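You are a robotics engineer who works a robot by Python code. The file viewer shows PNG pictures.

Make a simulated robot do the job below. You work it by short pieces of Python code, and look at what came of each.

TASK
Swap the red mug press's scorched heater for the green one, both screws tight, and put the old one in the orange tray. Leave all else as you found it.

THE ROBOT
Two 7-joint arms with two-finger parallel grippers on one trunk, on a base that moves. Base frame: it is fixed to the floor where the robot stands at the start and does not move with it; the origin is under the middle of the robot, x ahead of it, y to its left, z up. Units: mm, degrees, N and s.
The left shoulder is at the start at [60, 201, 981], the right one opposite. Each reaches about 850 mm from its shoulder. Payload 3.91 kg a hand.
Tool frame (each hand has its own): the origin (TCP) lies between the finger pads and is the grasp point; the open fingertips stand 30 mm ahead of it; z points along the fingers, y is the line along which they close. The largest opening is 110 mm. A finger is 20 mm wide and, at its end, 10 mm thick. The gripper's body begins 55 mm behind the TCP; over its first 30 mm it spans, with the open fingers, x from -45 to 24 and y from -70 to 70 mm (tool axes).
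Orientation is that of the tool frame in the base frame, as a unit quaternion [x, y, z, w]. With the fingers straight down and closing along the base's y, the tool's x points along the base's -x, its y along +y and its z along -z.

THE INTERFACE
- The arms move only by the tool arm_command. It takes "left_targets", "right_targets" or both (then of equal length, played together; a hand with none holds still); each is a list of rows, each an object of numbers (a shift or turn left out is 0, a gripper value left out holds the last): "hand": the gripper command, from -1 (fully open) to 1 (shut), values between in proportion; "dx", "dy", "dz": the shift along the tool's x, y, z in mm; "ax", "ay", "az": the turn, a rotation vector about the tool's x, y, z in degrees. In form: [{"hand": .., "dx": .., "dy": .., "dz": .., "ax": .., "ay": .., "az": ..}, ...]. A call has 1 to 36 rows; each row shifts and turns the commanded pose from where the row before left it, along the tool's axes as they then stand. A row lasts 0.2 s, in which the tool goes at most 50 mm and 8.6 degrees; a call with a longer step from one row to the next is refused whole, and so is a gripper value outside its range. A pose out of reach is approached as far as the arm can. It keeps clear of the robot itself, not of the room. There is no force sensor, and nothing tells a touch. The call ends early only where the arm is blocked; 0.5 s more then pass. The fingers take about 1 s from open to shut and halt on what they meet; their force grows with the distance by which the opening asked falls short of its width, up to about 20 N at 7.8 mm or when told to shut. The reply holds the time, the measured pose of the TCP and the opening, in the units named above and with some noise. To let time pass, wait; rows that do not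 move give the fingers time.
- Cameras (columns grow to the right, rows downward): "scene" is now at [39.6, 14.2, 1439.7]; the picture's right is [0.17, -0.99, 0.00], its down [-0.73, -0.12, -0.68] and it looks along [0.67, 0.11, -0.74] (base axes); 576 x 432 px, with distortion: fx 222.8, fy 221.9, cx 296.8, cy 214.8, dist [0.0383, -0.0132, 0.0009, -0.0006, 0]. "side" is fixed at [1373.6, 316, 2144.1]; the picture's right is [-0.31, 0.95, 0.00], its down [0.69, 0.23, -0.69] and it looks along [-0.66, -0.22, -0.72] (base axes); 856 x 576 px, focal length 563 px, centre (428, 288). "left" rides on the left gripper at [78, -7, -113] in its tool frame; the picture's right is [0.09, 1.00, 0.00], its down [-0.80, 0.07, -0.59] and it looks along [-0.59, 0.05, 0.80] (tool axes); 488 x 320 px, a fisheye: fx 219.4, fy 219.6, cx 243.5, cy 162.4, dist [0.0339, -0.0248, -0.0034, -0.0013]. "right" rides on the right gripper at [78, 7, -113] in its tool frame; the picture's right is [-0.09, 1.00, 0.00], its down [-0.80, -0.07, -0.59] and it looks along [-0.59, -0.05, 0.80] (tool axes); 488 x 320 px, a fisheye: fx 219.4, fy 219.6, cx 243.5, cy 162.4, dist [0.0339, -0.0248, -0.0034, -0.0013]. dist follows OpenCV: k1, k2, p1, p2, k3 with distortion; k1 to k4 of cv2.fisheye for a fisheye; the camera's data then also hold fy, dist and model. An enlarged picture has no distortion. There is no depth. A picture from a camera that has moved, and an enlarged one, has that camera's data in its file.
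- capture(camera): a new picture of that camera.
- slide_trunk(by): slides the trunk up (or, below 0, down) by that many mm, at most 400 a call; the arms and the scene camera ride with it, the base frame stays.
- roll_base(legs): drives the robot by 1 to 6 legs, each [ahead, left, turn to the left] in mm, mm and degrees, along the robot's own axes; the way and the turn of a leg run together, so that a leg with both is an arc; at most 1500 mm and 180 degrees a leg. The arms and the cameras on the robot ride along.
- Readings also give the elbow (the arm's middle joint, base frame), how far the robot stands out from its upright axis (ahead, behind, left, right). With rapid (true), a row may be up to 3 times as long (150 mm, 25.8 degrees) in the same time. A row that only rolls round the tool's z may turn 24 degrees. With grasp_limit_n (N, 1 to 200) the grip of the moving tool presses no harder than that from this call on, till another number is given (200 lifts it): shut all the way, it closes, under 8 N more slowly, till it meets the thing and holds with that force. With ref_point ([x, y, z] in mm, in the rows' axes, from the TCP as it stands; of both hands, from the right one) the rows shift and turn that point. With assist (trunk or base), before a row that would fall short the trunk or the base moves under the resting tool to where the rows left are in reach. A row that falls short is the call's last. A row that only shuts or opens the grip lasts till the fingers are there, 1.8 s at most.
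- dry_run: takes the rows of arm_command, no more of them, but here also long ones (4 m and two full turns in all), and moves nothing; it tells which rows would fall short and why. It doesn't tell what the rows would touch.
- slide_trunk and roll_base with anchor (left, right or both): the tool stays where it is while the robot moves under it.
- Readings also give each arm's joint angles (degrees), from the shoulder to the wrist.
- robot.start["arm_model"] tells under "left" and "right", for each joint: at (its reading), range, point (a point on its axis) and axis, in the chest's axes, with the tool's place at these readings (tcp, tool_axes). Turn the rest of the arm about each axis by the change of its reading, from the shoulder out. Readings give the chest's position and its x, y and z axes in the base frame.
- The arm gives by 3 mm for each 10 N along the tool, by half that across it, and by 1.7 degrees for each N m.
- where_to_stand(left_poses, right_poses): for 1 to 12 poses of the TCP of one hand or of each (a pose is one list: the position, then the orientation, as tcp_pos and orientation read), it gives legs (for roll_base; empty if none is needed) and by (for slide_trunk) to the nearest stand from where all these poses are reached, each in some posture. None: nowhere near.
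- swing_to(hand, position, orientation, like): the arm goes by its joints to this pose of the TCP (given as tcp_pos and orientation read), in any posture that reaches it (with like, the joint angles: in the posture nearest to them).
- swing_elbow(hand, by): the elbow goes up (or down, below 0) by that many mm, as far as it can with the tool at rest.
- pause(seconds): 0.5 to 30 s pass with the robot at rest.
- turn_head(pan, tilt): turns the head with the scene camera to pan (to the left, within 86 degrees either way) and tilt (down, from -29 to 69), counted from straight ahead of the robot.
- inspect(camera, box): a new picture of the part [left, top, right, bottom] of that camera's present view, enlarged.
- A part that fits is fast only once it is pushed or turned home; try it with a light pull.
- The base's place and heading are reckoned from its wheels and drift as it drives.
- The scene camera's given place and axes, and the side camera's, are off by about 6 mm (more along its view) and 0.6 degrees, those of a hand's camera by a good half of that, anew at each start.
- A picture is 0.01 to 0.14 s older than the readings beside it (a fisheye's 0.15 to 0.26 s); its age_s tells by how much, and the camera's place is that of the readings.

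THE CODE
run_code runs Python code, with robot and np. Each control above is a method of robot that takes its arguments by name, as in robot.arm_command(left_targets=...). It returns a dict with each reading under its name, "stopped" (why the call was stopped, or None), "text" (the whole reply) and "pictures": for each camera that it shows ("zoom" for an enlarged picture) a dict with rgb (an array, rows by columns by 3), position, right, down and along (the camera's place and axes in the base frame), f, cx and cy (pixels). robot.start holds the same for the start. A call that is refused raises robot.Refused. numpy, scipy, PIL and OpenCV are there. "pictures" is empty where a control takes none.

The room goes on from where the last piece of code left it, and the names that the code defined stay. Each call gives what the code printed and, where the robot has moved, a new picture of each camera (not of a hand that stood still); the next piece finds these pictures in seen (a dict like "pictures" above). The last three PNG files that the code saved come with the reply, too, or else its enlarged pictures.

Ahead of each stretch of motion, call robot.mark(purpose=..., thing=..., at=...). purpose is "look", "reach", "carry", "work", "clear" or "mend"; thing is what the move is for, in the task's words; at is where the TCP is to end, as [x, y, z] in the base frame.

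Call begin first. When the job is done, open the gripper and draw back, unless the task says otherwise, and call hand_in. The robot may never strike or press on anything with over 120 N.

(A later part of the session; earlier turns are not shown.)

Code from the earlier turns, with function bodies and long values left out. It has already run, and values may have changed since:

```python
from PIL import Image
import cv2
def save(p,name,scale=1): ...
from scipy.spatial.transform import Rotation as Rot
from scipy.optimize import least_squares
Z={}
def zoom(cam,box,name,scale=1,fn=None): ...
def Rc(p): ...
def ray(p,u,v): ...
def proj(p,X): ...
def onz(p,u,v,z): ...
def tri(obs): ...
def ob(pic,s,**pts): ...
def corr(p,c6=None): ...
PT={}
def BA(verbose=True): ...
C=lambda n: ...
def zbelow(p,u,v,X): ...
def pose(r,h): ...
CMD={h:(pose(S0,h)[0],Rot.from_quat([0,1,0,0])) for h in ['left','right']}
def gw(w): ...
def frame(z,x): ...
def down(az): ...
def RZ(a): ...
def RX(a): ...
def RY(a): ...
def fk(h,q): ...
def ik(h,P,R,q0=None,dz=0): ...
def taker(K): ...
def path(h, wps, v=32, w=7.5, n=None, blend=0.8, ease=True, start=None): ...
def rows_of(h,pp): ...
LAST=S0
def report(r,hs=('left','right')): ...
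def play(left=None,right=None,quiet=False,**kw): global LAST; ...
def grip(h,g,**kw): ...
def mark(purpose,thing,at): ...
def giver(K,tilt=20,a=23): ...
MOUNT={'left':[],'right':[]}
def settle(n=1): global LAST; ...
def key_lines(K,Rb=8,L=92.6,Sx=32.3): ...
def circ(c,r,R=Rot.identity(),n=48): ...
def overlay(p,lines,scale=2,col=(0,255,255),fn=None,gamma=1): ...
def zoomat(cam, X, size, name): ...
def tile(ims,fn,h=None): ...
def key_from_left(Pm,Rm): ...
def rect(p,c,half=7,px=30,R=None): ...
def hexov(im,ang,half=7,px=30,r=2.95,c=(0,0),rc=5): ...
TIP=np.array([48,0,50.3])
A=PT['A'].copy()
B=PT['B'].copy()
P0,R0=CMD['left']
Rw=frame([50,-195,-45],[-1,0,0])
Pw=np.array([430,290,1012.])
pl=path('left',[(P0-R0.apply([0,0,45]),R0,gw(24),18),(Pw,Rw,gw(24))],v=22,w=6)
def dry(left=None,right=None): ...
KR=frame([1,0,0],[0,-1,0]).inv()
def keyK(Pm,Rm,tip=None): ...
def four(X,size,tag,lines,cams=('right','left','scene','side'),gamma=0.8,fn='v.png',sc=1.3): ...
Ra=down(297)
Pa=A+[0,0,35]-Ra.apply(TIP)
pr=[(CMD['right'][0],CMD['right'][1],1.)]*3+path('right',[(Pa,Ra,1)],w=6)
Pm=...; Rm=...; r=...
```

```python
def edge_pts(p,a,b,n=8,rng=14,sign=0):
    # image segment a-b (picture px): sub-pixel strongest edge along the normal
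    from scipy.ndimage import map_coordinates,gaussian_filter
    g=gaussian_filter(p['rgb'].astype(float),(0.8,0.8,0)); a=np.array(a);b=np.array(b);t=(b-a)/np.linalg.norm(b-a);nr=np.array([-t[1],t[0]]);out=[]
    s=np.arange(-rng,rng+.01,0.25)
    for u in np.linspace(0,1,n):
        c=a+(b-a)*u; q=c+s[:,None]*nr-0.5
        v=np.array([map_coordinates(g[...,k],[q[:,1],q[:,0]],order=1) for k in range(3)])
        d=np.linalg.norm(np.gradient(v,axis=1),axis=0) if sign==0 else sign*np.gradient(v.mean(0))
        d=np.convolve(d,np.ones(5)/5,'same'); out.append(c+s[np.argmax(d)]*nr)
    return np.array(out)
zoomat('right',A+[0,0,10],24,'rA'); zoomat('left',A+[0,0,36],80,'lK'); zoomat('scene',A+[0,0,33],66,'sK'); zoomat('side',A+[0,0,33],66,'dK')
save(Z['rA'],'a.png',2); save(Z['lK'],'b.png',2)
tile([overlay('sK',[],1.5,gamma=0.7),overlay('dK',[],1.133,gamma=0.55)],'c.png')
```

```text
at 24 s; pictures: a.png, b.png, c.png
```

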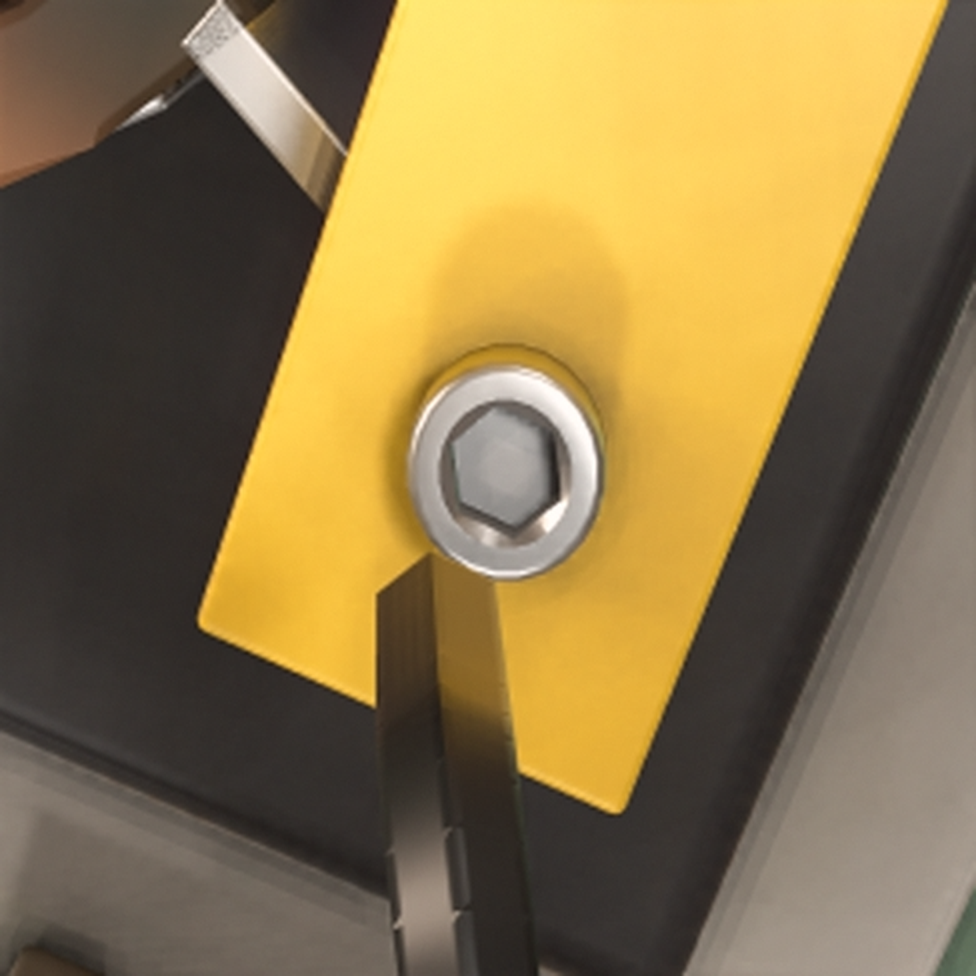

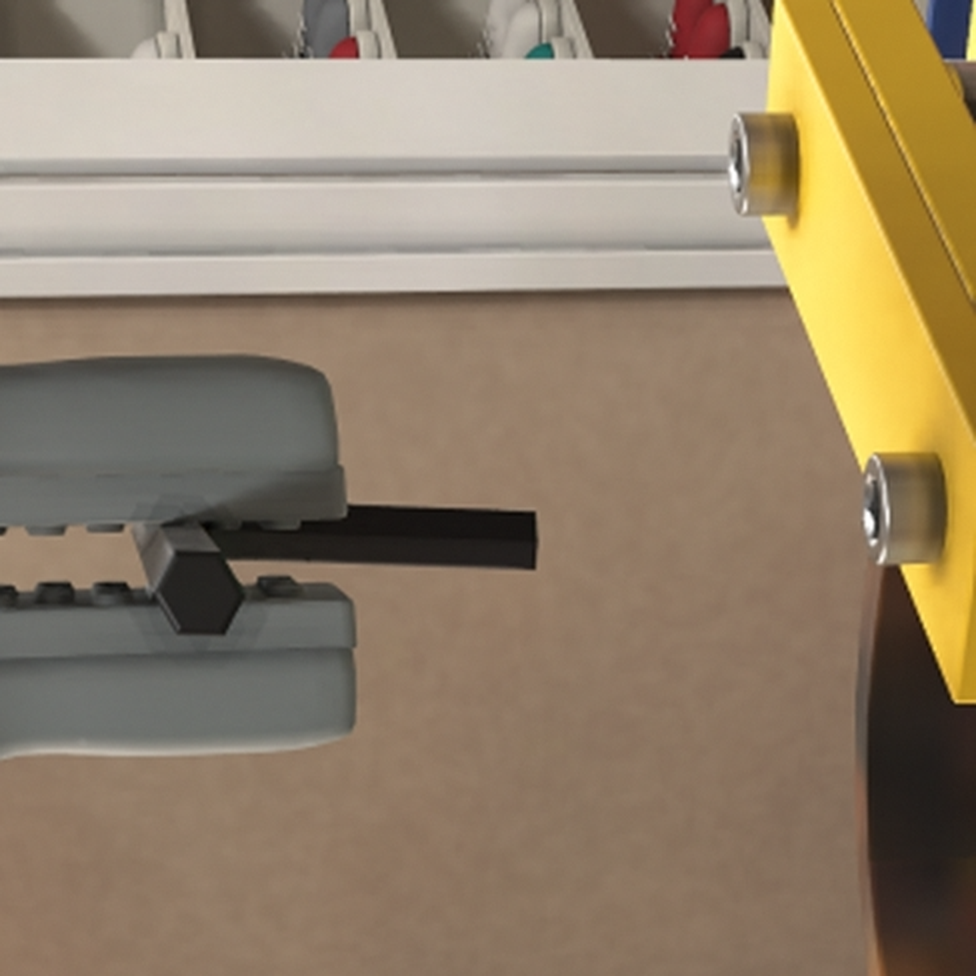

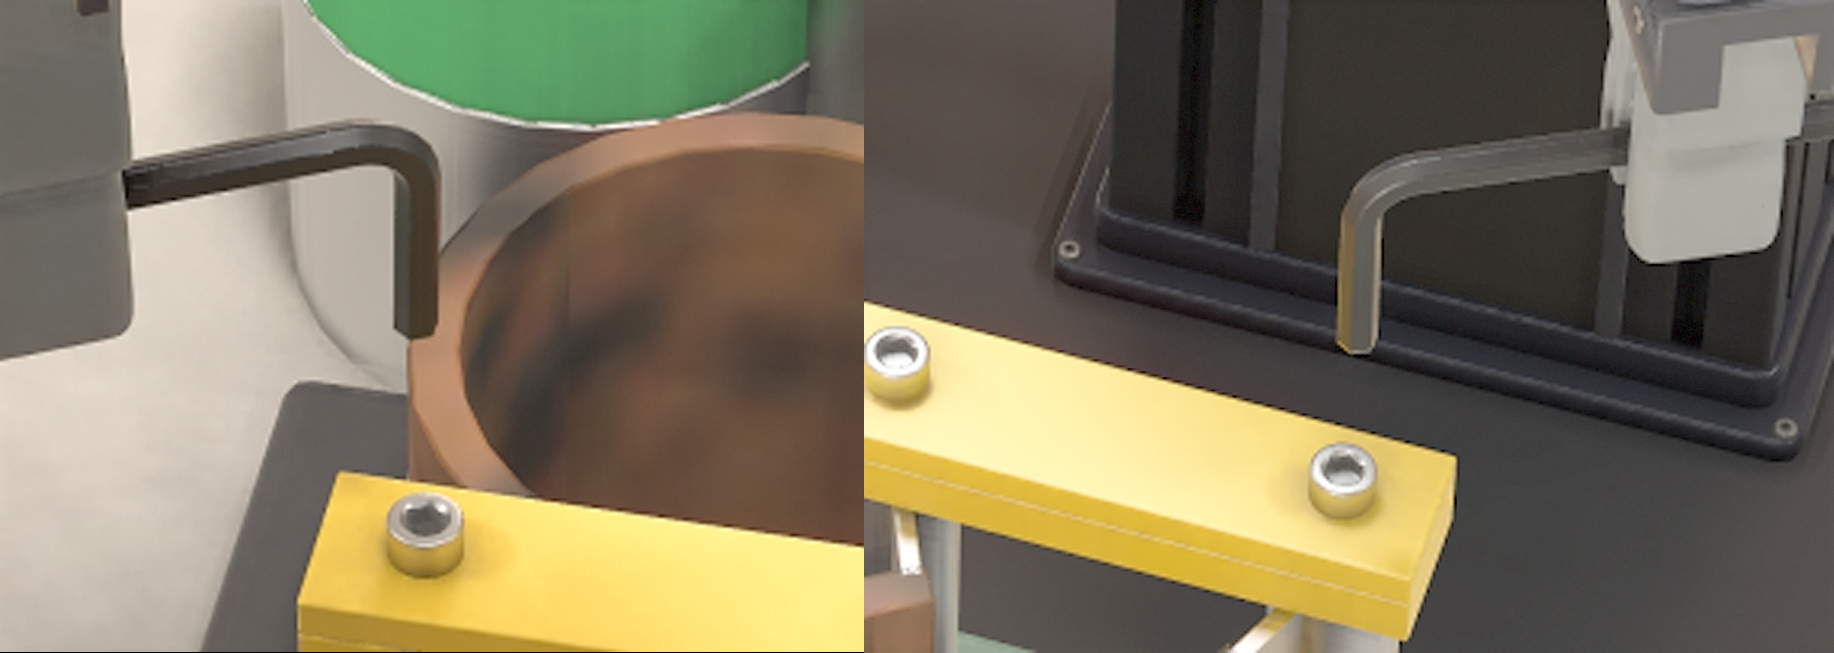

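```python
def loc(name,X,uv,s=1):
    # camera turned slightly so that X falls on uv
    p=C(name); o,d=ray(p,uv[0]/s,uv[1]/s); t=X-o; t/=np.linalg.norm(t)
    R=Rot.from_rotvec(np.cross(d,t)).as_matrix()@Rc(p); p['right'],p['down'],p['along']=R.T; return p
print('A tri',tri([(C('rA'),505/2,472/2),(C('lK'),876/2,509/2),(C('sK'),425/1.5,520/1.5),(C('dK'),(1343-864)/1.133,470/1.133)]))
LC={'r':(loc('rA',A,(505,472),2),2),'l':(loc('lK',A,(876,509),2),2),'s':(loc('sK',A,(425,520),1.5),1.5),'d':(loc('dK',A,(1343-864,470),1.133),1.133)}
def fitkey(K0,pts,lines):
    def KK(x): return (K0[0]+x[:3],Rot.from_rotvec(np.radians(x[3:]))*K0[1])
    def f(x):
        K=KK(x);res=[]
        for c,Xk,uv in pts:
            p,s=LC[c];X=K[0]+K[1].apply(Xk);res+=list((proj(p,X)-np.array(uv)/s)*np.linalg.norm(X-p['position'])/p['f'])
        for c,(a,b),uv in lines:
            p,s=LC[c];o,d=ray(p,uv[0]/s,uv[1]/s);Xa=K[0]+K[1].apply(a);Xb=K[0]+K[1].apply(b);nn=np.cross(Xb-Xa,d);res.append((Xa-o)@nn/np.linalg.norm(nn))
        return np.r_[res,x[3:]*0.02]
    s=least_squares(f,np.zeros(6)); print('res',s.fun); return KK(s.x)
SA=((10,0,0),(32,0,0)); LA=((0,10,0),(0,90,0))
Kf=fitkey(keyK(Pm,Rm),[('l',(32.3,0,0),(536,541)),('r',(32.3,-2.887,0),(430,553)),('s',(32.3,0,0),(415,325)),('d',(32.3,0,0),(1358-864,341))],
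   [('l',SA,(348,533)),('l',LA,(200,592)),('s',SA,(417,200)),('d',SA,(1360-864,230)),('s',LA,(130,189)),('s',LA,(330,146)),('d',LA,(1620-864,146)),('d',LA,(1430-864,172)),('r',LA,(468,970))])
tip=Kf[0]+Kf[1].apply([32.3,0,0]); print('tip-A',tip-A,'short dir',Kf[1].apply([1,0,0])*57.3,'az',np.degrees(np.arctan2(*(-Kf[1].apply([0,1,0]))[[1,0]]))%360)
print('in tool',Rm.inv().apply(tip-Pm),np.degrees((Rm.inv()*Kf[1]*KR.inv()).as_rotvec()))
V=np.array([onz(LC['r'][0],u/2,v/2,A[2]-0.4) for u,v in [(500,404),(556,434),(561,499),(512,531),(457,503),(451,440)]]); c=V.mean(0)
print((np.degrees(np.arctan2(V[:,1]-c[1],V[:,0]-c[0]))+30)%60-30,np.linalg.norm(V-c,axis=1))
tile([overlay(LC[c][0],key_lines(Kf),1.3*488/LC[c][0]['rgb'].shape[0],gamma=0.7) for c in 'rl'],'a.png')
tile([overlay(LC[c][0],key_lines(Kf),1.3*488/LC[c][0]['rgb'].shape[0],gamma=0.7) for c in 'sd'],'b.png')
```

```text
A tri (array([479.45, 114.4 , 968.07]), array([0.36, 0.72, 0.42, 0.72]))
res [-0.37 -0.05 -0.11 -0.01 -0.17 -0.03  0.06 -0.21 -0.06 -0.    0.13 -0.05 -0.08  0.57  0.03 -0.35 -0.12  0.05 -0.04  0.01]
tip-A [ 1.43  1.3  32.27] short dir [  2.43   2.73 -57.18] az 297.9399778310134
in tool [46.83 -1.97 52.  ] [ 3.16 -1.28 -0.67]
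[-2.82 -5.75 -4.22 -2.93 -5.86 -2.98] [2.85 2.91 2.99 2.79 2.9  2.96]
at 24 s; pictures: a.png, b.png
```

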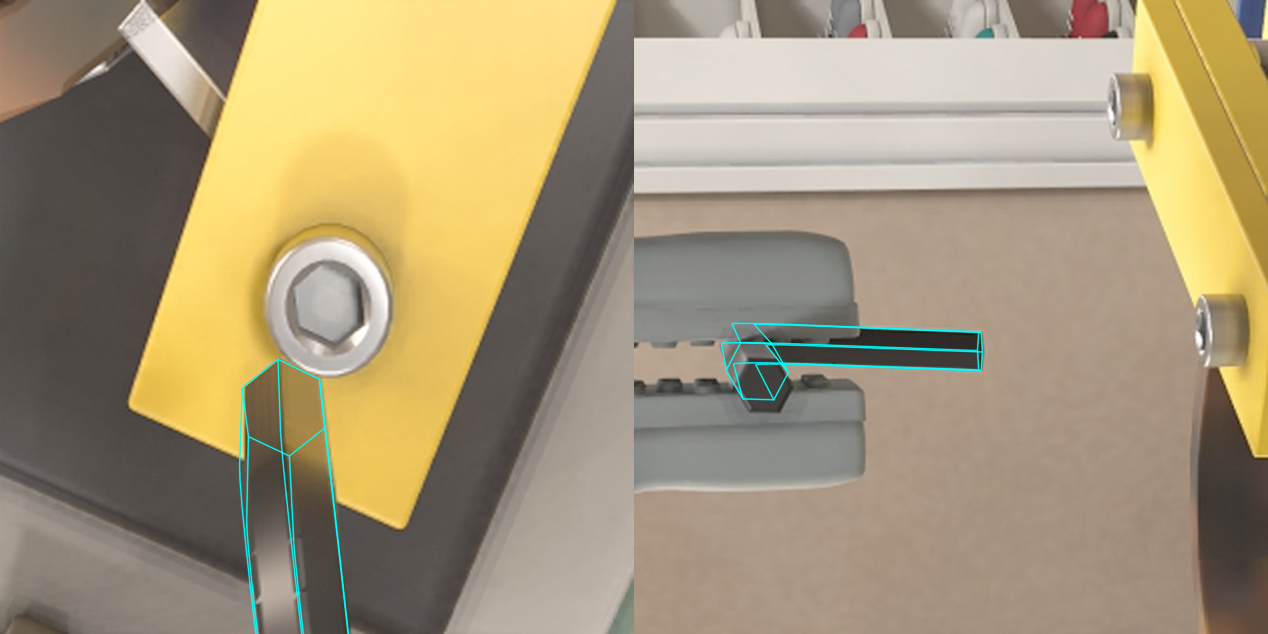

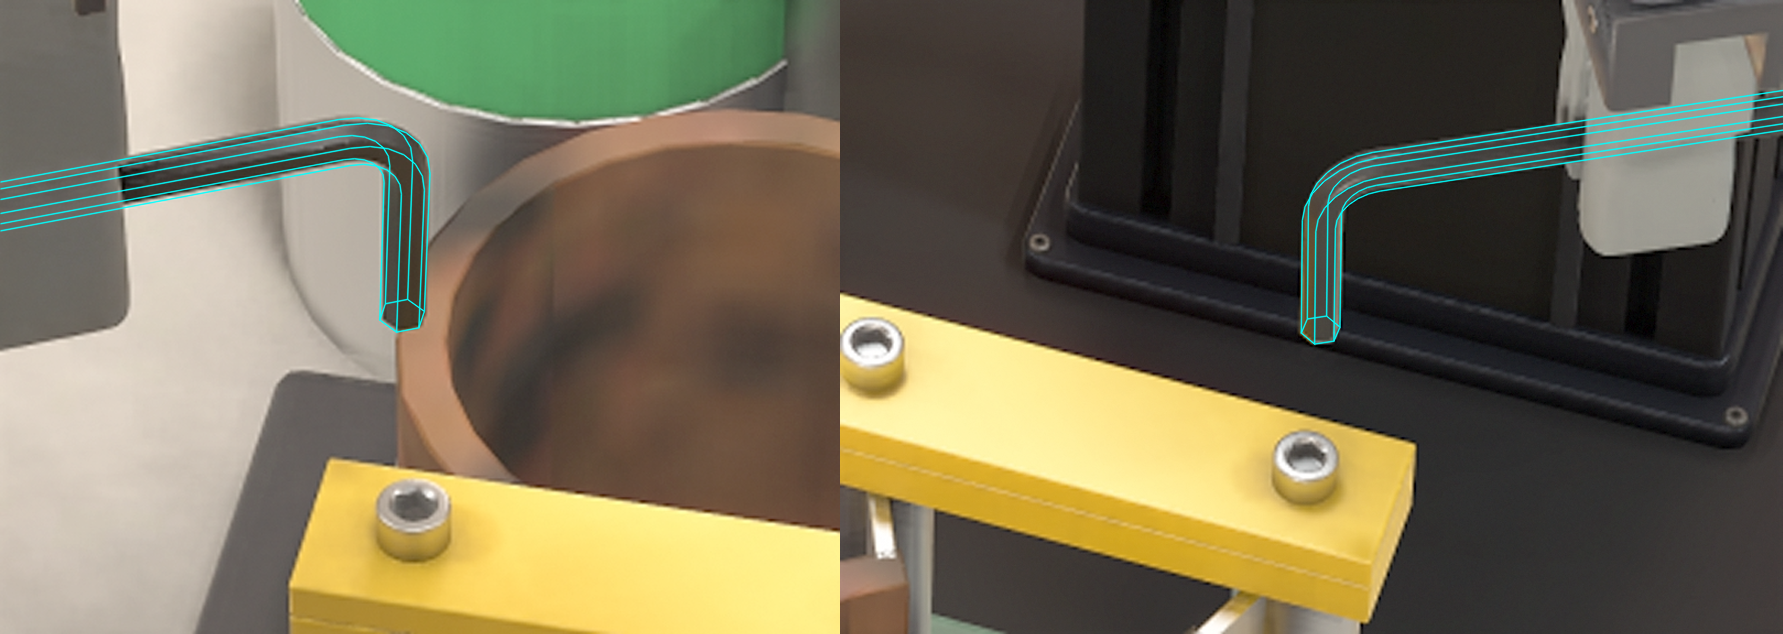

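```python
TIP=Rm.inv().apply(tip-Pm); KT=Rot.from_rotvec(np.radians([3.16,-1.28,-0.2]))  # key frame (as an ideal tool frame) in the tool frame
def keyK(Pm,Rm):
    R=Rm*KT*KR; return Pm+Rm.apply(TIP)-R.apply([32.3,0,0]),R
def kpose(tip,az):
    R=down(az)*KT.inv(); return np.array(tip)-R.apply(TIP),R
err=Pm-CMD['right'][0]
Pk,Rk=kpose(A+[0,0,2.5]-err,296)
mark('carry','hex key into the left screw',Pk)
r=play(right=path('right',[(Pk,Rk,1)],v=8)); r=settle(); report(r,['right'])
Pm,Rm=pose(LAST,'right'); print(Pm+Rm.apply(TIP)-A)
four(A+[0,0,2],26,'7',[],sc=1.4)
```

```text
right t 25.9 pos [ 459.9  156.  1020.1] err [ 0.31 -2.81 -1.31] rot [ 0.02 -0.03 -0.13] w 4.0 q [-45.  60.   1.  43. -14.  95. -68.]
right t 26.4 pos [ 459.7  156.1 1020.5] err [ 0.11 -2.71 -0.91] rot [ 0.11 -0.1  -0.13] w 4.0 q [-45.  60.   1.  43. -14.  95. -68.]
[ 0.25 -1.81  2.56]
at 26 s; pictures: scene, right, side, v.png
```

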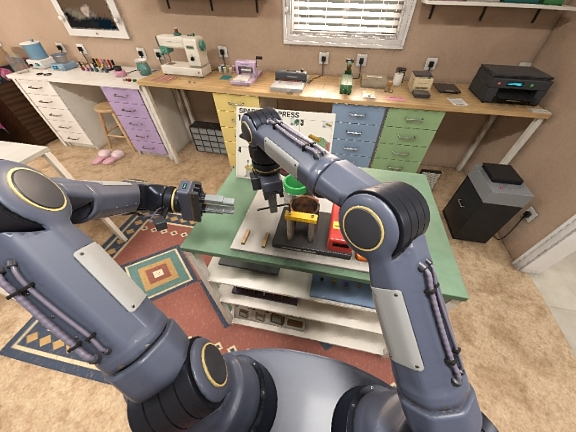

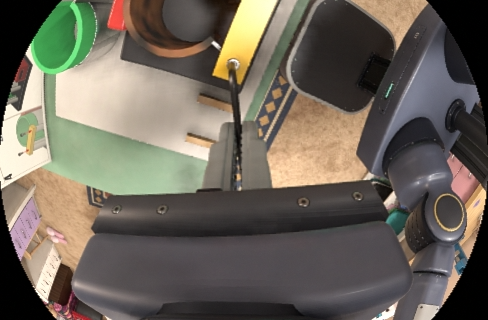

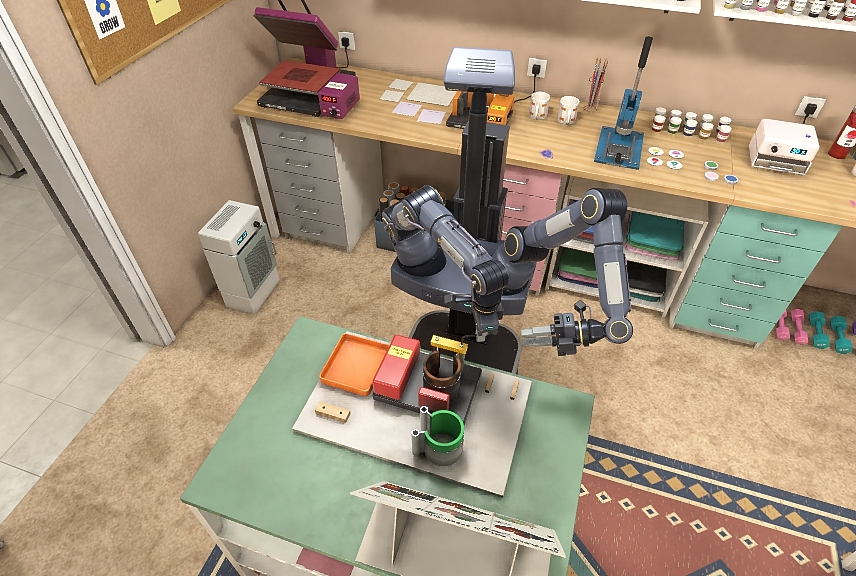

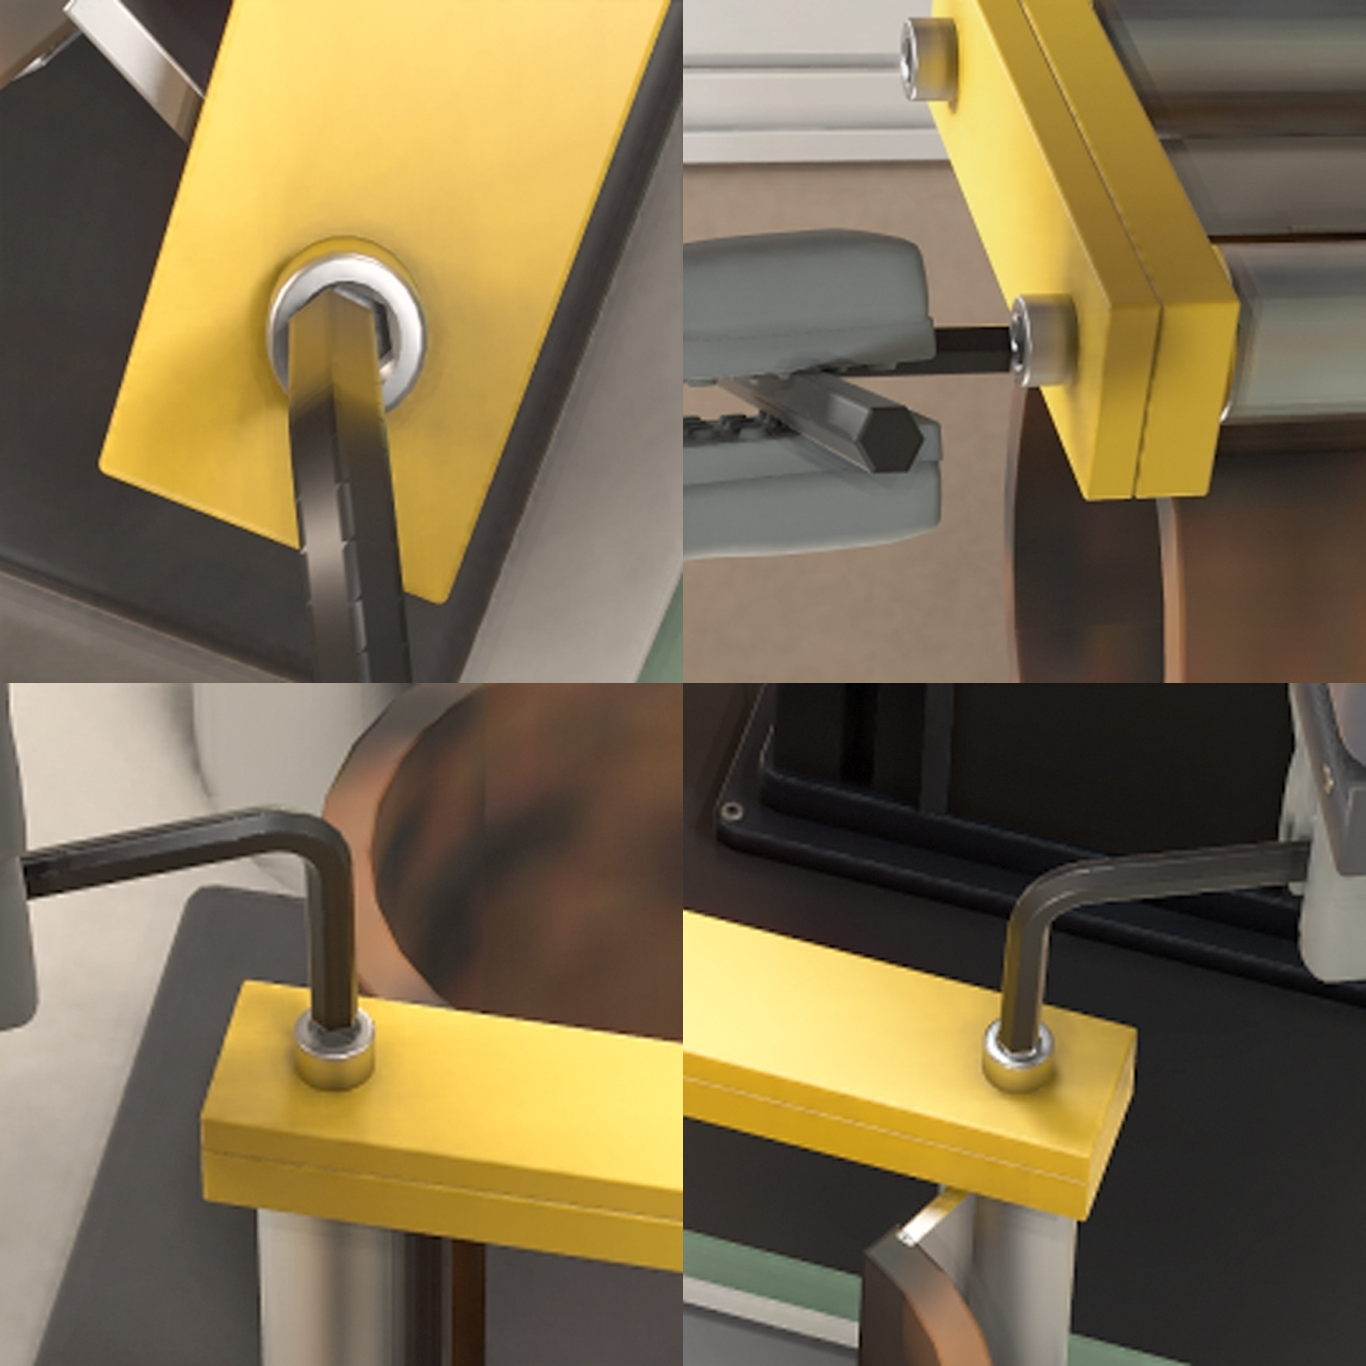

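```python
def t2p(c,tag,uv,sc=1.4,cams=('right','left','scene','side')):
    i=cams.index(c);H=int(round(sc*488));p=Z[c+tag];s=sc*488/p['rgb'].shape[0];x0=max(0,(int(round(p['rgb'].shape[1]*s))-H)//2)
    ox,oy=((i%2)*H,(i//2)*H) if len(cams)==4 else (i*H,0)
    return ((uv[0]-ox+x0)/s,(uv[1]-oy)/s)
def relfit(tag,S,obs,Rk,sc=1.4,cams=('right','left','scene','side')):
    # obs: cam -> (screw uv, key uv, key point relative to the tip in key frame)
    A_=np.zeros((3,3));b=np.zeros(3);rs=[]
    for c,(su,ku,off) in obs.items():
        p=loc(c+tag,S,t2p(c,tag,su,sc,cams));o,d=ray(p,*t2p(c,tag,ku,sc,cams));o=o-Rk.apply(off);w=1 if c in('left','right') else 0.4
        M=(np.eye(3)-np.outer(d,d))*w;A_+=M;b+=M@o;rs.append((o,d))
    X=np.linalg.solve(A_,b);print('tip-screw',X-S,'res',np.array([np.linalg.norm(np.cross(X-o,d)) for o,d in rs]));return X-S
d=relfit('7',A,{'right':((347,334),(332,286),(0,-2.887,0)),'left':((1023,341),(1012,351),(0,0,0)),'scene':((334,1037),(334,1017),(0,0,0)),'side':((1019,1042),(1020,1038),(0,0,0))},keyK(Pm,Rm)[1])
def campose(h):
    p=robot.capture(camera=h)['pictures'][h]; Rm_=Rot.concatenate([m[1] for m in MOUNT[h]]).mean(); t=np.mean([m[0] for m in MOUNT[h]],0)
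    R=Rot.from_matrix(Rc(p))*Rm_.inv(); return p['position']-R.apply(t),R
for m in MOUNT['right']: print(m[0],np.degrees(m[1].as_rotvec()))
print(campose('right')[0]-CMD['right'][0], Z['rA']['position'],Z['right7']['position'])
print('screw seen at',onz(C('rA'),505/2,472/2,A[2])-A,onz(C('right7'),*t2p('right','7',(347,334)),A[2])-A)
```

```text
tip-screw [0.8  0.3  1.56] res [0.28 0.33 0.72 0.26]
[  78.57    6.47 -113.17] [-27.67 -30.15  91.49]
[  78.57    6.37 -113.17] [-27.67 -30.15  91.49]
[  78.57    6.37 -113.17] [-27.66 -30.15  91.49]
[  78.57    6.47 -113.17] [-27.67 -30.15  91.49]
[  77.32    8.18 -113.14] [-27.39 -30.12  91.56]
[  77.59    9.65 -111.27] [-27.58 -30.17  91.49]
[  78.36    6.89 -113.26] [-27.69 -30.14  91.64]
[  77.09    5.22 -111.66] [-27.47 -30.06  91.53]
[ 1.36 -1.33 -2.29] [ 486.9   83.2 1164.4] [ 492.7   89.1 1133.9]
screw seen at [-0.48  0.28  0.  ] [ 0.41 -0.8   0.  ]
at 26 s; pictures: none, as the robot has not moved
```

```python
P0,R0=CMD['right']
print('TIPc',R0.inv().apply(A+d-P0),'first',Ra.inv().apply(tip-Pa))
mark('work','hex key into the left screw',P0+[-0.8,-0.3,-3.3])
r=play(right=[(P0+[-0.8,-0.3,-0.3],R0,1),(P0+[-0.8,-0.3,-1.0],R0,1),(P0+[-0.8,-0.3,-2.2],R0,1),(P0+[-0.8,-0.3,-3.3],R0,1)]); r=settle(); report(r,['right'])
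four(A+[0,0,2],26,'8',[],sc=1.4)
```

```text
TIPc [47.56 -2.42 53.96] first [47.49 -1.87 53.03]
right t 27.5 pos [ 459.7  158.3 1018.1] err [ 0.91 -0.21 -0.01] rot [-0.04 -0.13 -0.12] w 4.0 q [-45.  60.   1.  44. -14.  95. -68.]
right t 28.0 pos [ 459.5  158.3 1017.9] err [ 0.71 -0.21 -0.21] rot [ 0.09 -0.35  0.04] w 4.0 q [-45.  60.   1.  44. -14.  94. -68.]
at 28 s; pictures: scene, side, v.png
```

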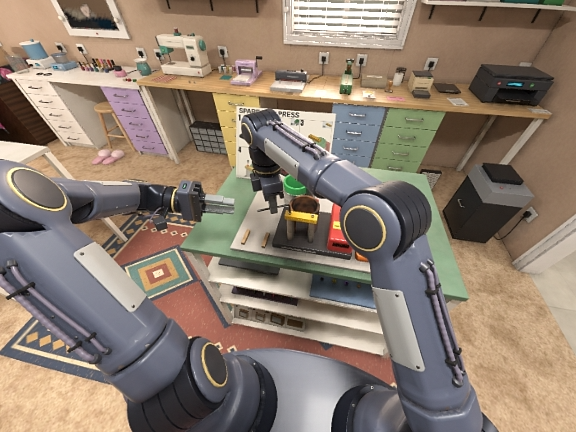

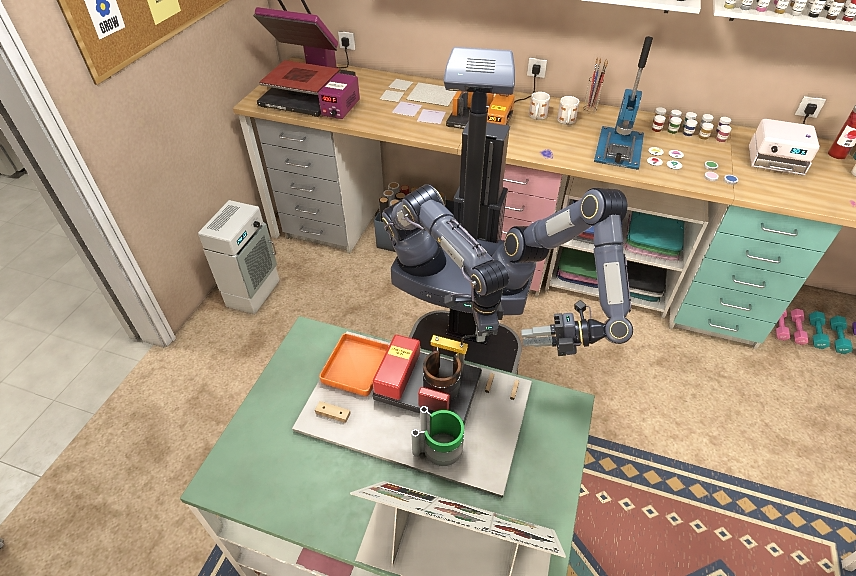

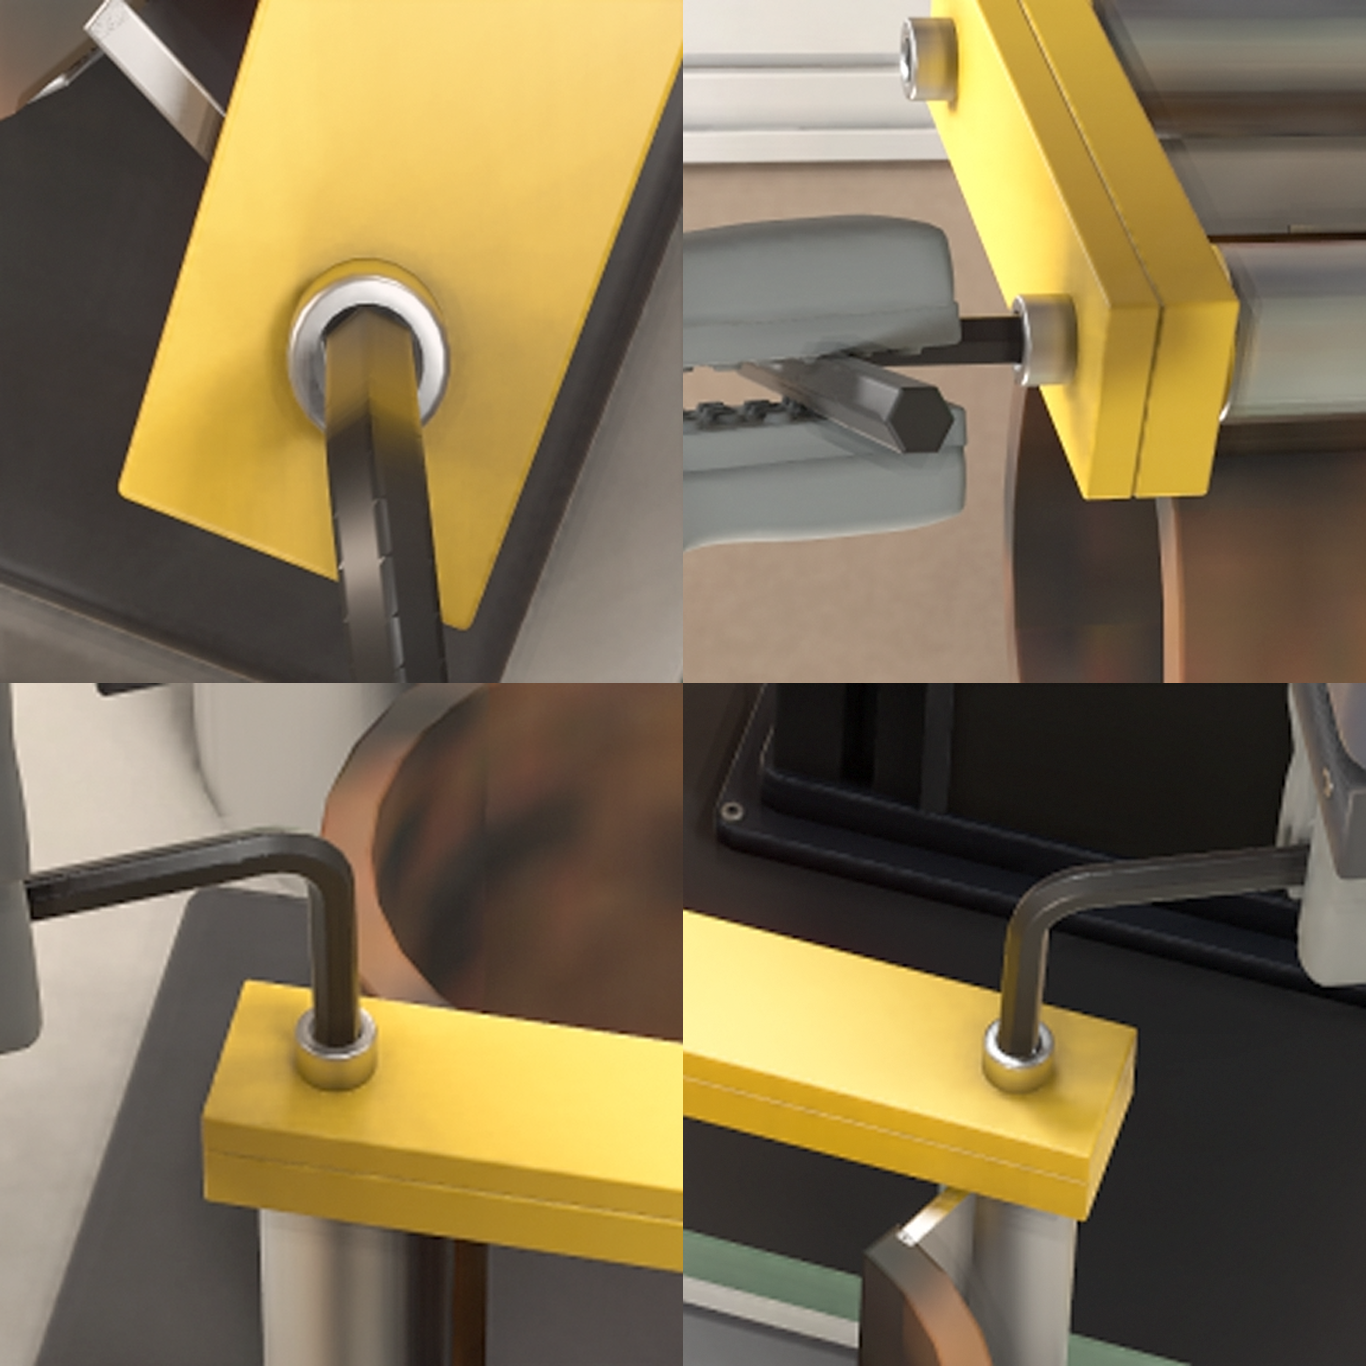

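```python
P0,R0=CMD['right']
r=play(right=[(P0+[0,0,-1.0],R0,1),(P0+[0,0,-2.0],R0,1),(P0+[0,0,-3.0],R0,1)]); r=settle(); report(r,['right'])
four(A+[0,0,2],26,'9',[],sc=1.4)
```

```text
right t 29.0 pos [ 459.7  157.9 1016.9] err [ 0.91 -0.61  1.79] rot [-0.01 -0.29 -0.12] w 4.0 q [-45.  60.   1.  44. -14.  94. -68.]
right t 29.5 pos [ 459.8  157.9 1016.9] err [ 1.01 -0.61  1.79] rot [ 0.06 -0.19 -0.06] w 4.0 q [-45.  60.   1.  44. -14.  94. -68.]
at 30 s; pictures: scene, side, v.png
```

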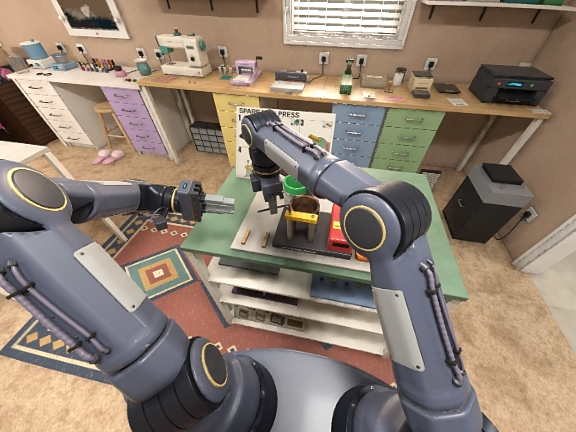

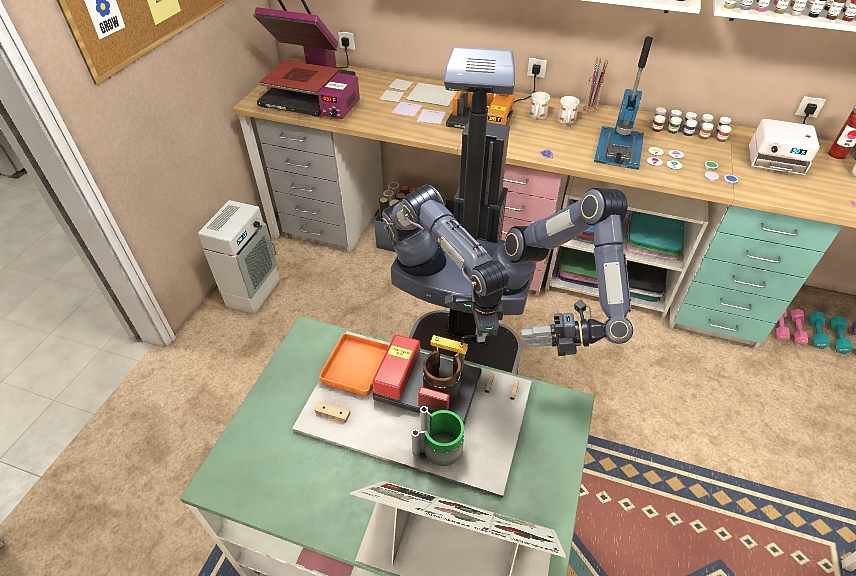

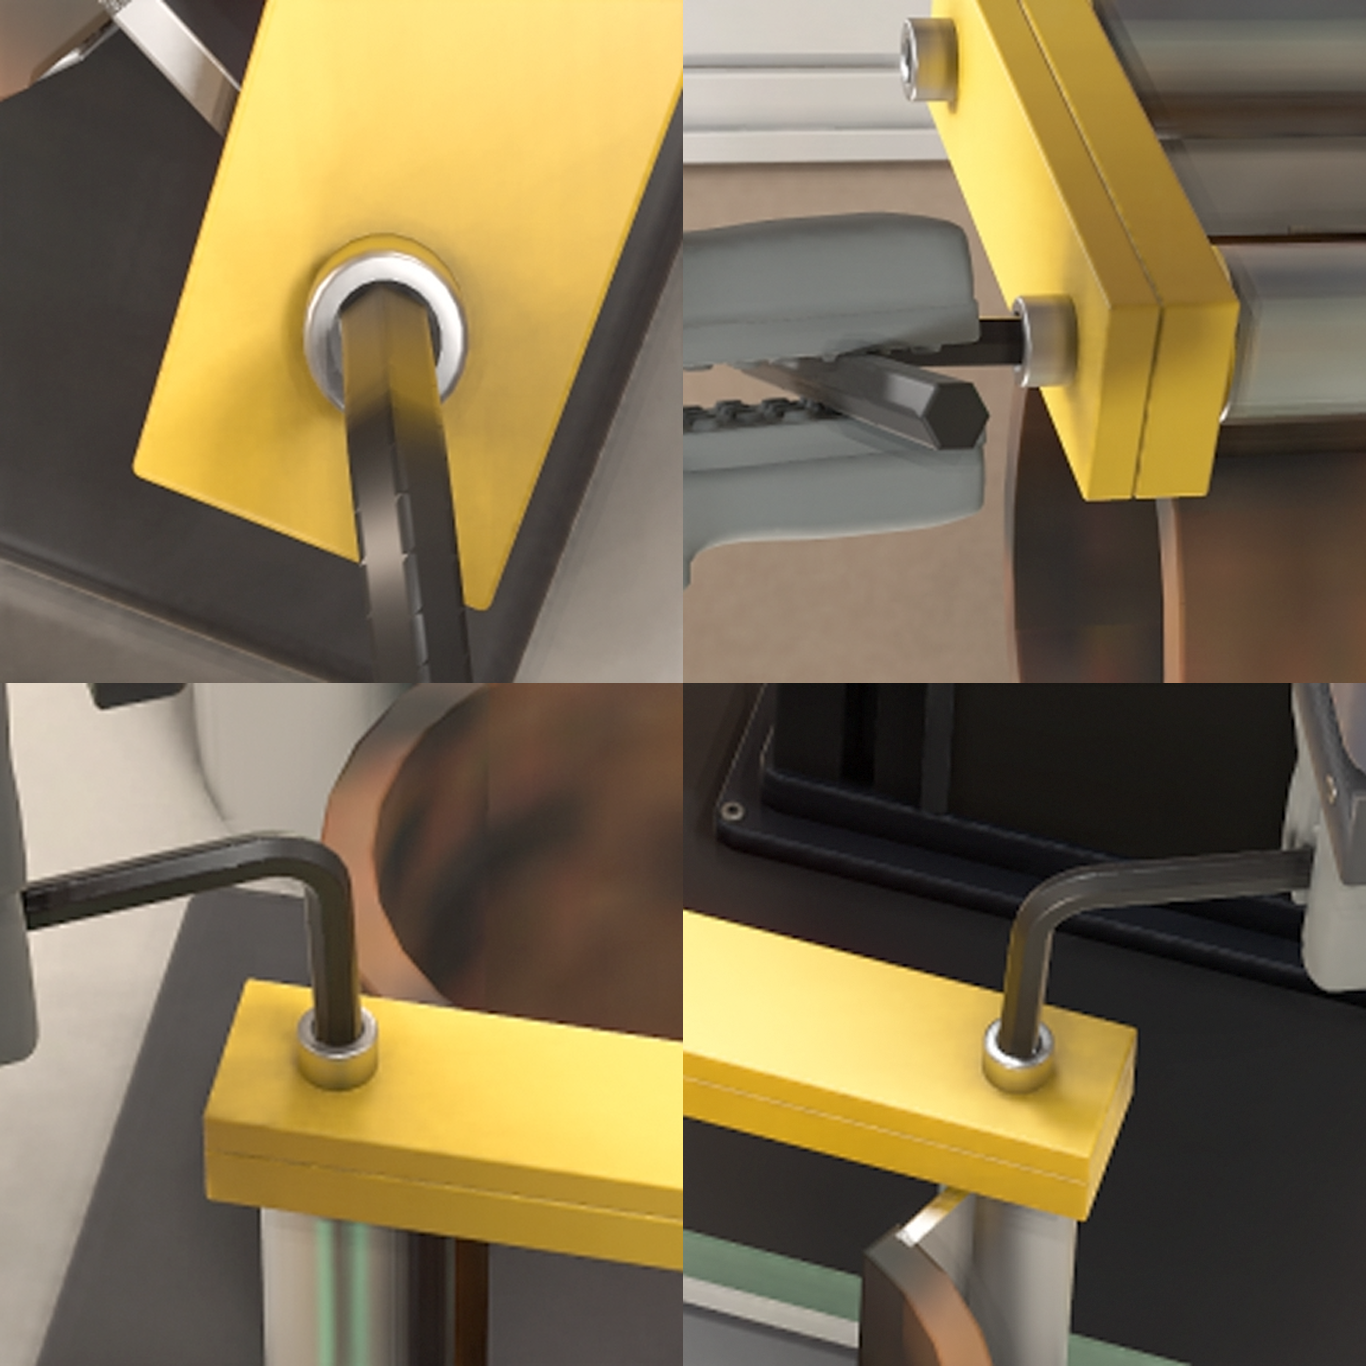

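```python
def autokey(K0,LCs,segs,it=3,rng=(1.2,0.7,0.5),prior=0.02):
    K=K0
    for rr in rng:
        data=[]
        for c,p in LCs.items():
            for arm,t0,t1 in segs[c]:
                es=[]
                for a in np.radians(np.arange(6)*60):
                    e=2.887*np.cos(a);z=2.887*np.sin(a)
                    es.append(np.array([(t0,-e,z),(t1,-e,z)]) if arm=='S' else np.array([(-e,t0,z),(-e,t1,z)]))
                q=[proj(p,K[0]+K[1].apply(e)) for e in es]; t=np.mean([x[1]-x[0] for x in q],0); nr=np.array([-t[1],t[0]])/np.linalg.norm(t)
                o=[x.mean(0)@nr for x in q]; pxmm=(max(o)-min(o))/5.4
                for i in (int(np.argmin(o)),int(np.argmax(o))):
                    for uv in edge_pts(p,q[i][0],q[i][1],6,rr*pxmm): data.append((es[i],*ray(p,*uv),1 if c in('left','right') else 0.6))
        def KK(x): return (K[0]+x[:3],Rot.from_rotvec(np.radians(x[3:]))*K[1])
        def f(x):
            Kx=KK(x);res=[]
            for e,o,d,w in data:
                Xa,Xb=Kx[0]+Kx[1].apply(e);nn=np.cross(Xb-Xa,d);res.append(w*(Xa-o)@nn/np.linalg.norm(nn))
            return np.r_[res,x*prior]
        s=least_squares(f,np.zeros(6),loss='soft_l1',f_scale=0.1);K=KK(s.x)
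    print('med res',np.median(np.abs(s.fun)).round(3))
    return K
def kinfo(K,S):
    tip=K[0]+K[1].apply([32.3,0,0]); print('tip-screw',tip-S,'lean',K[1].apply([1,0,0])[:2]*57.3,'az',round(np.degrees(np.arctan2(*(-K[1].apply([0,1,0]))[[1,0]]))%360,1)); return tip
TIPc=np.array([47.56,-2.42,53.96])
def keyC():
    P,R=CMD['right'];Rk=R*KT*KR;return P+R.apply(TIPc)-Rk.apply([32.3,0,0]),Rk
clicks={'7':{'right':(347,334),'left':(1023,341),'scene':(334,1037),'side':(1019,1042)},'8':{'right':(369,359),'left':(1023,341),'scene':(336,1037),'side':(1019,1042)},'9':{'right':(386,338),'left':(1023,342),'scene':(338,1037),'side':(1019,1042)}}
segs={'right':[('L',8,13),('S',16,27)],'left':[('S',24,28)],'scene':[('S',9,25),('L',10,36)],'side':[('S',9,25),('L',10,36)]}
for tag,dz in [('7',1.5),('8',-1.1),('9',-2)]:
    LCs={c:loc(c+tag,A,t2p(c,tag,uv)) for c,uv in clicks[tag].items()}
    Rk=down(296)*KR; K=(A+[0.6 if tag=='7' else 0,0,dz]-Rk.apply([32.3,0,0]),Rk)
    K=autokey(K,LCs,segs); kinfo(K,A)
ims=[overlay(LCs[c],key_lines(K),1.3*488/LCs[c]['rgb'].shape[0],gamma=0.7) for c in LCs]
tile(ims[:2],'a.png');tile(ims[2:],'b.png')
```

```text
med res 0.114
tip-screw [1.16 0.01 3.33] lean [ 1.84 -0.84] az 294.4
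med res 0.17
tip-screw [ 0.31 -0.34  1.59] lean [ 3.7  -0.94] az 293.2
med res 0.14
tip-screw [ 0.31 -0.21  1.15] lean [ 4.48 -1.82] az 293.2
at 30 s; pictures: a.png, b.png
```

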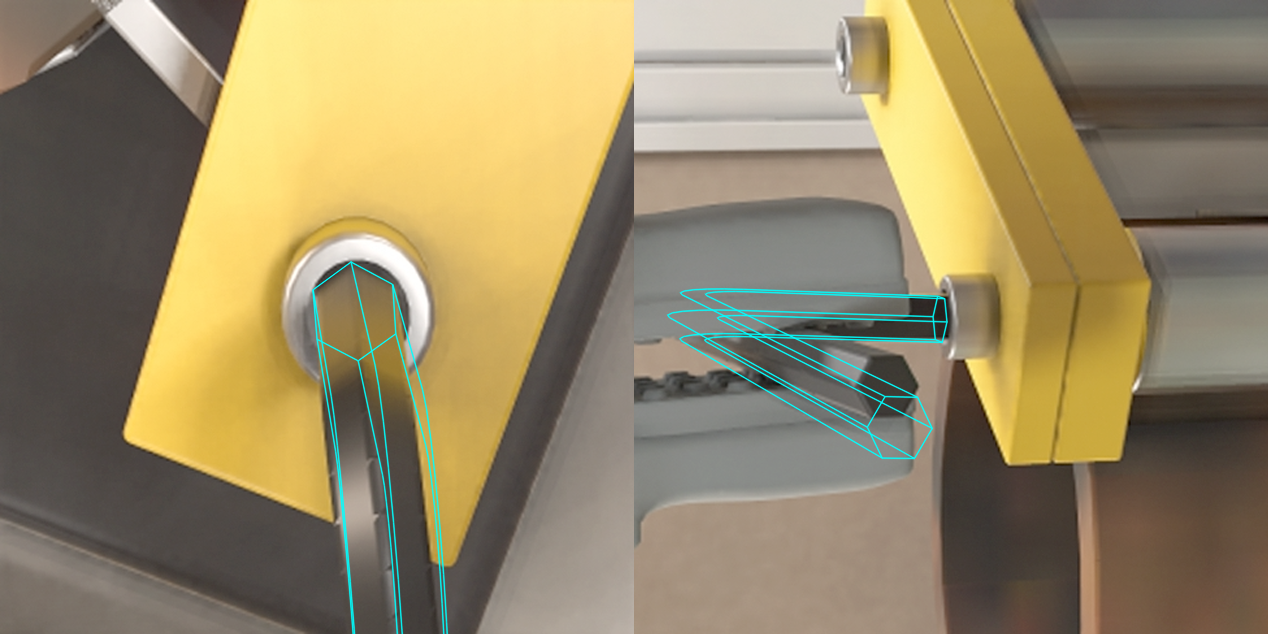

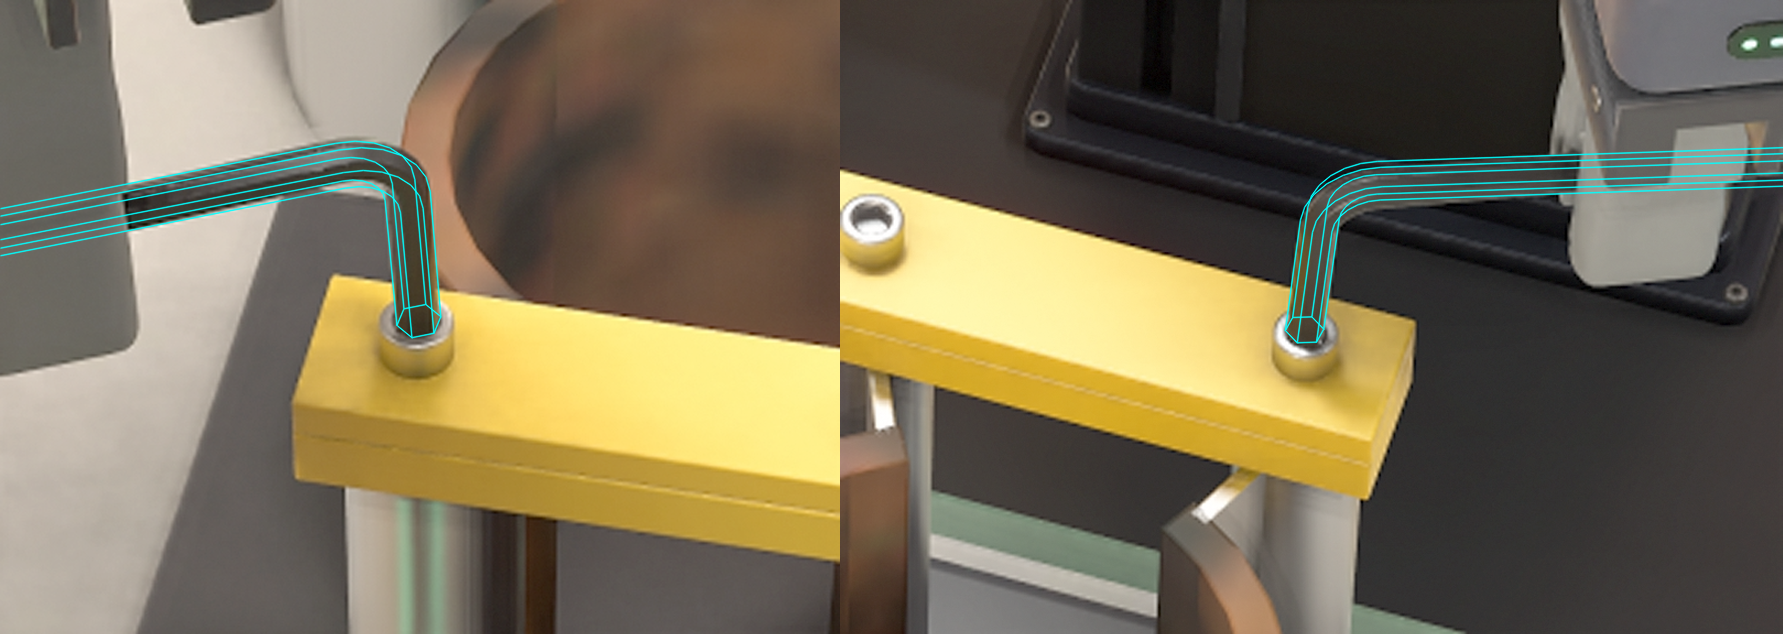

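```python
def patch(name,X,half=8,px=12):
    p=C(name);o=p['position'];d=X-o;d/=np.linalg.norm(d);R=frame(d,p['right']); 
    R=R*RX(180)
    return rect(p,X,half,px,R),R
def shift(n0,n1,X,half=8,px=12):
    a,R=patch(n0,X,half,px);b,_=patch(n1,X,half+5,px)
    f=lambda im:cv2.GaussianBlur(np.sqrt(im.astype(np.float32)),(0,0),1.5)
    m=cv2.matchTemplate(f(b),f(a),cv2.TM_CCOEFF_NORMED);_,mx,_,l=cv2.minMaxLoc(m)
    return R.apply([(l[0]-5*px)/px,-(l[1]-5*px)/px,0]),R.apply([0,0,1]),mx
Xb=A+[0,0,31]+down(296).apply([-3,0,0])
rows=[]
for c in ['scene','side']:
    rows.append(np.hstack([ (255*(patch(c+t,Xb+[0,0,-12],26,10)[0]/255.)**0.6).astype(np.uint8) for t in '789']))
im=np.vstack(rows).copy()
for y in range(0,im.shape[0],20): im[y,::4]=(0,255,255)
for x in range(0,im.shape[1],20): im[::4,x]=(0,255,255)
Image.fromarray(im).save('a.png')
for t in '89':
    for c in ['scene','side']: print(t,c,shift(c+'7',c+t,Xb,6),shift(c+'7',c+t,A+[-6,0,-8],6)[0])
```

```text
8 scene (array([-1.58, -0.39, -1.68]), array([-0.7 , -0.16,  0.7 ]), 0.8753446936607361) [0.04 0.09 0.06]
8 side (array([ 0.37,  0.12, -0.31]), array([0.61, 0.14, 0.78]), 0.9630964994430542) [0. 0. 0.]
9 scene (array([-2.08,  0.02, -2.09]), array([-0.7 , -0.16,  0.7 ]), 0.8499784469604492) [0.06 0.01 0.06]
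9 side (array([ 0.3 ,  0.62, -0.34]), array([0.61, 0.14, 0.78]), 0.9655255675315857) [0. 0. 0.]
at 30 s; pictures: a.png
```

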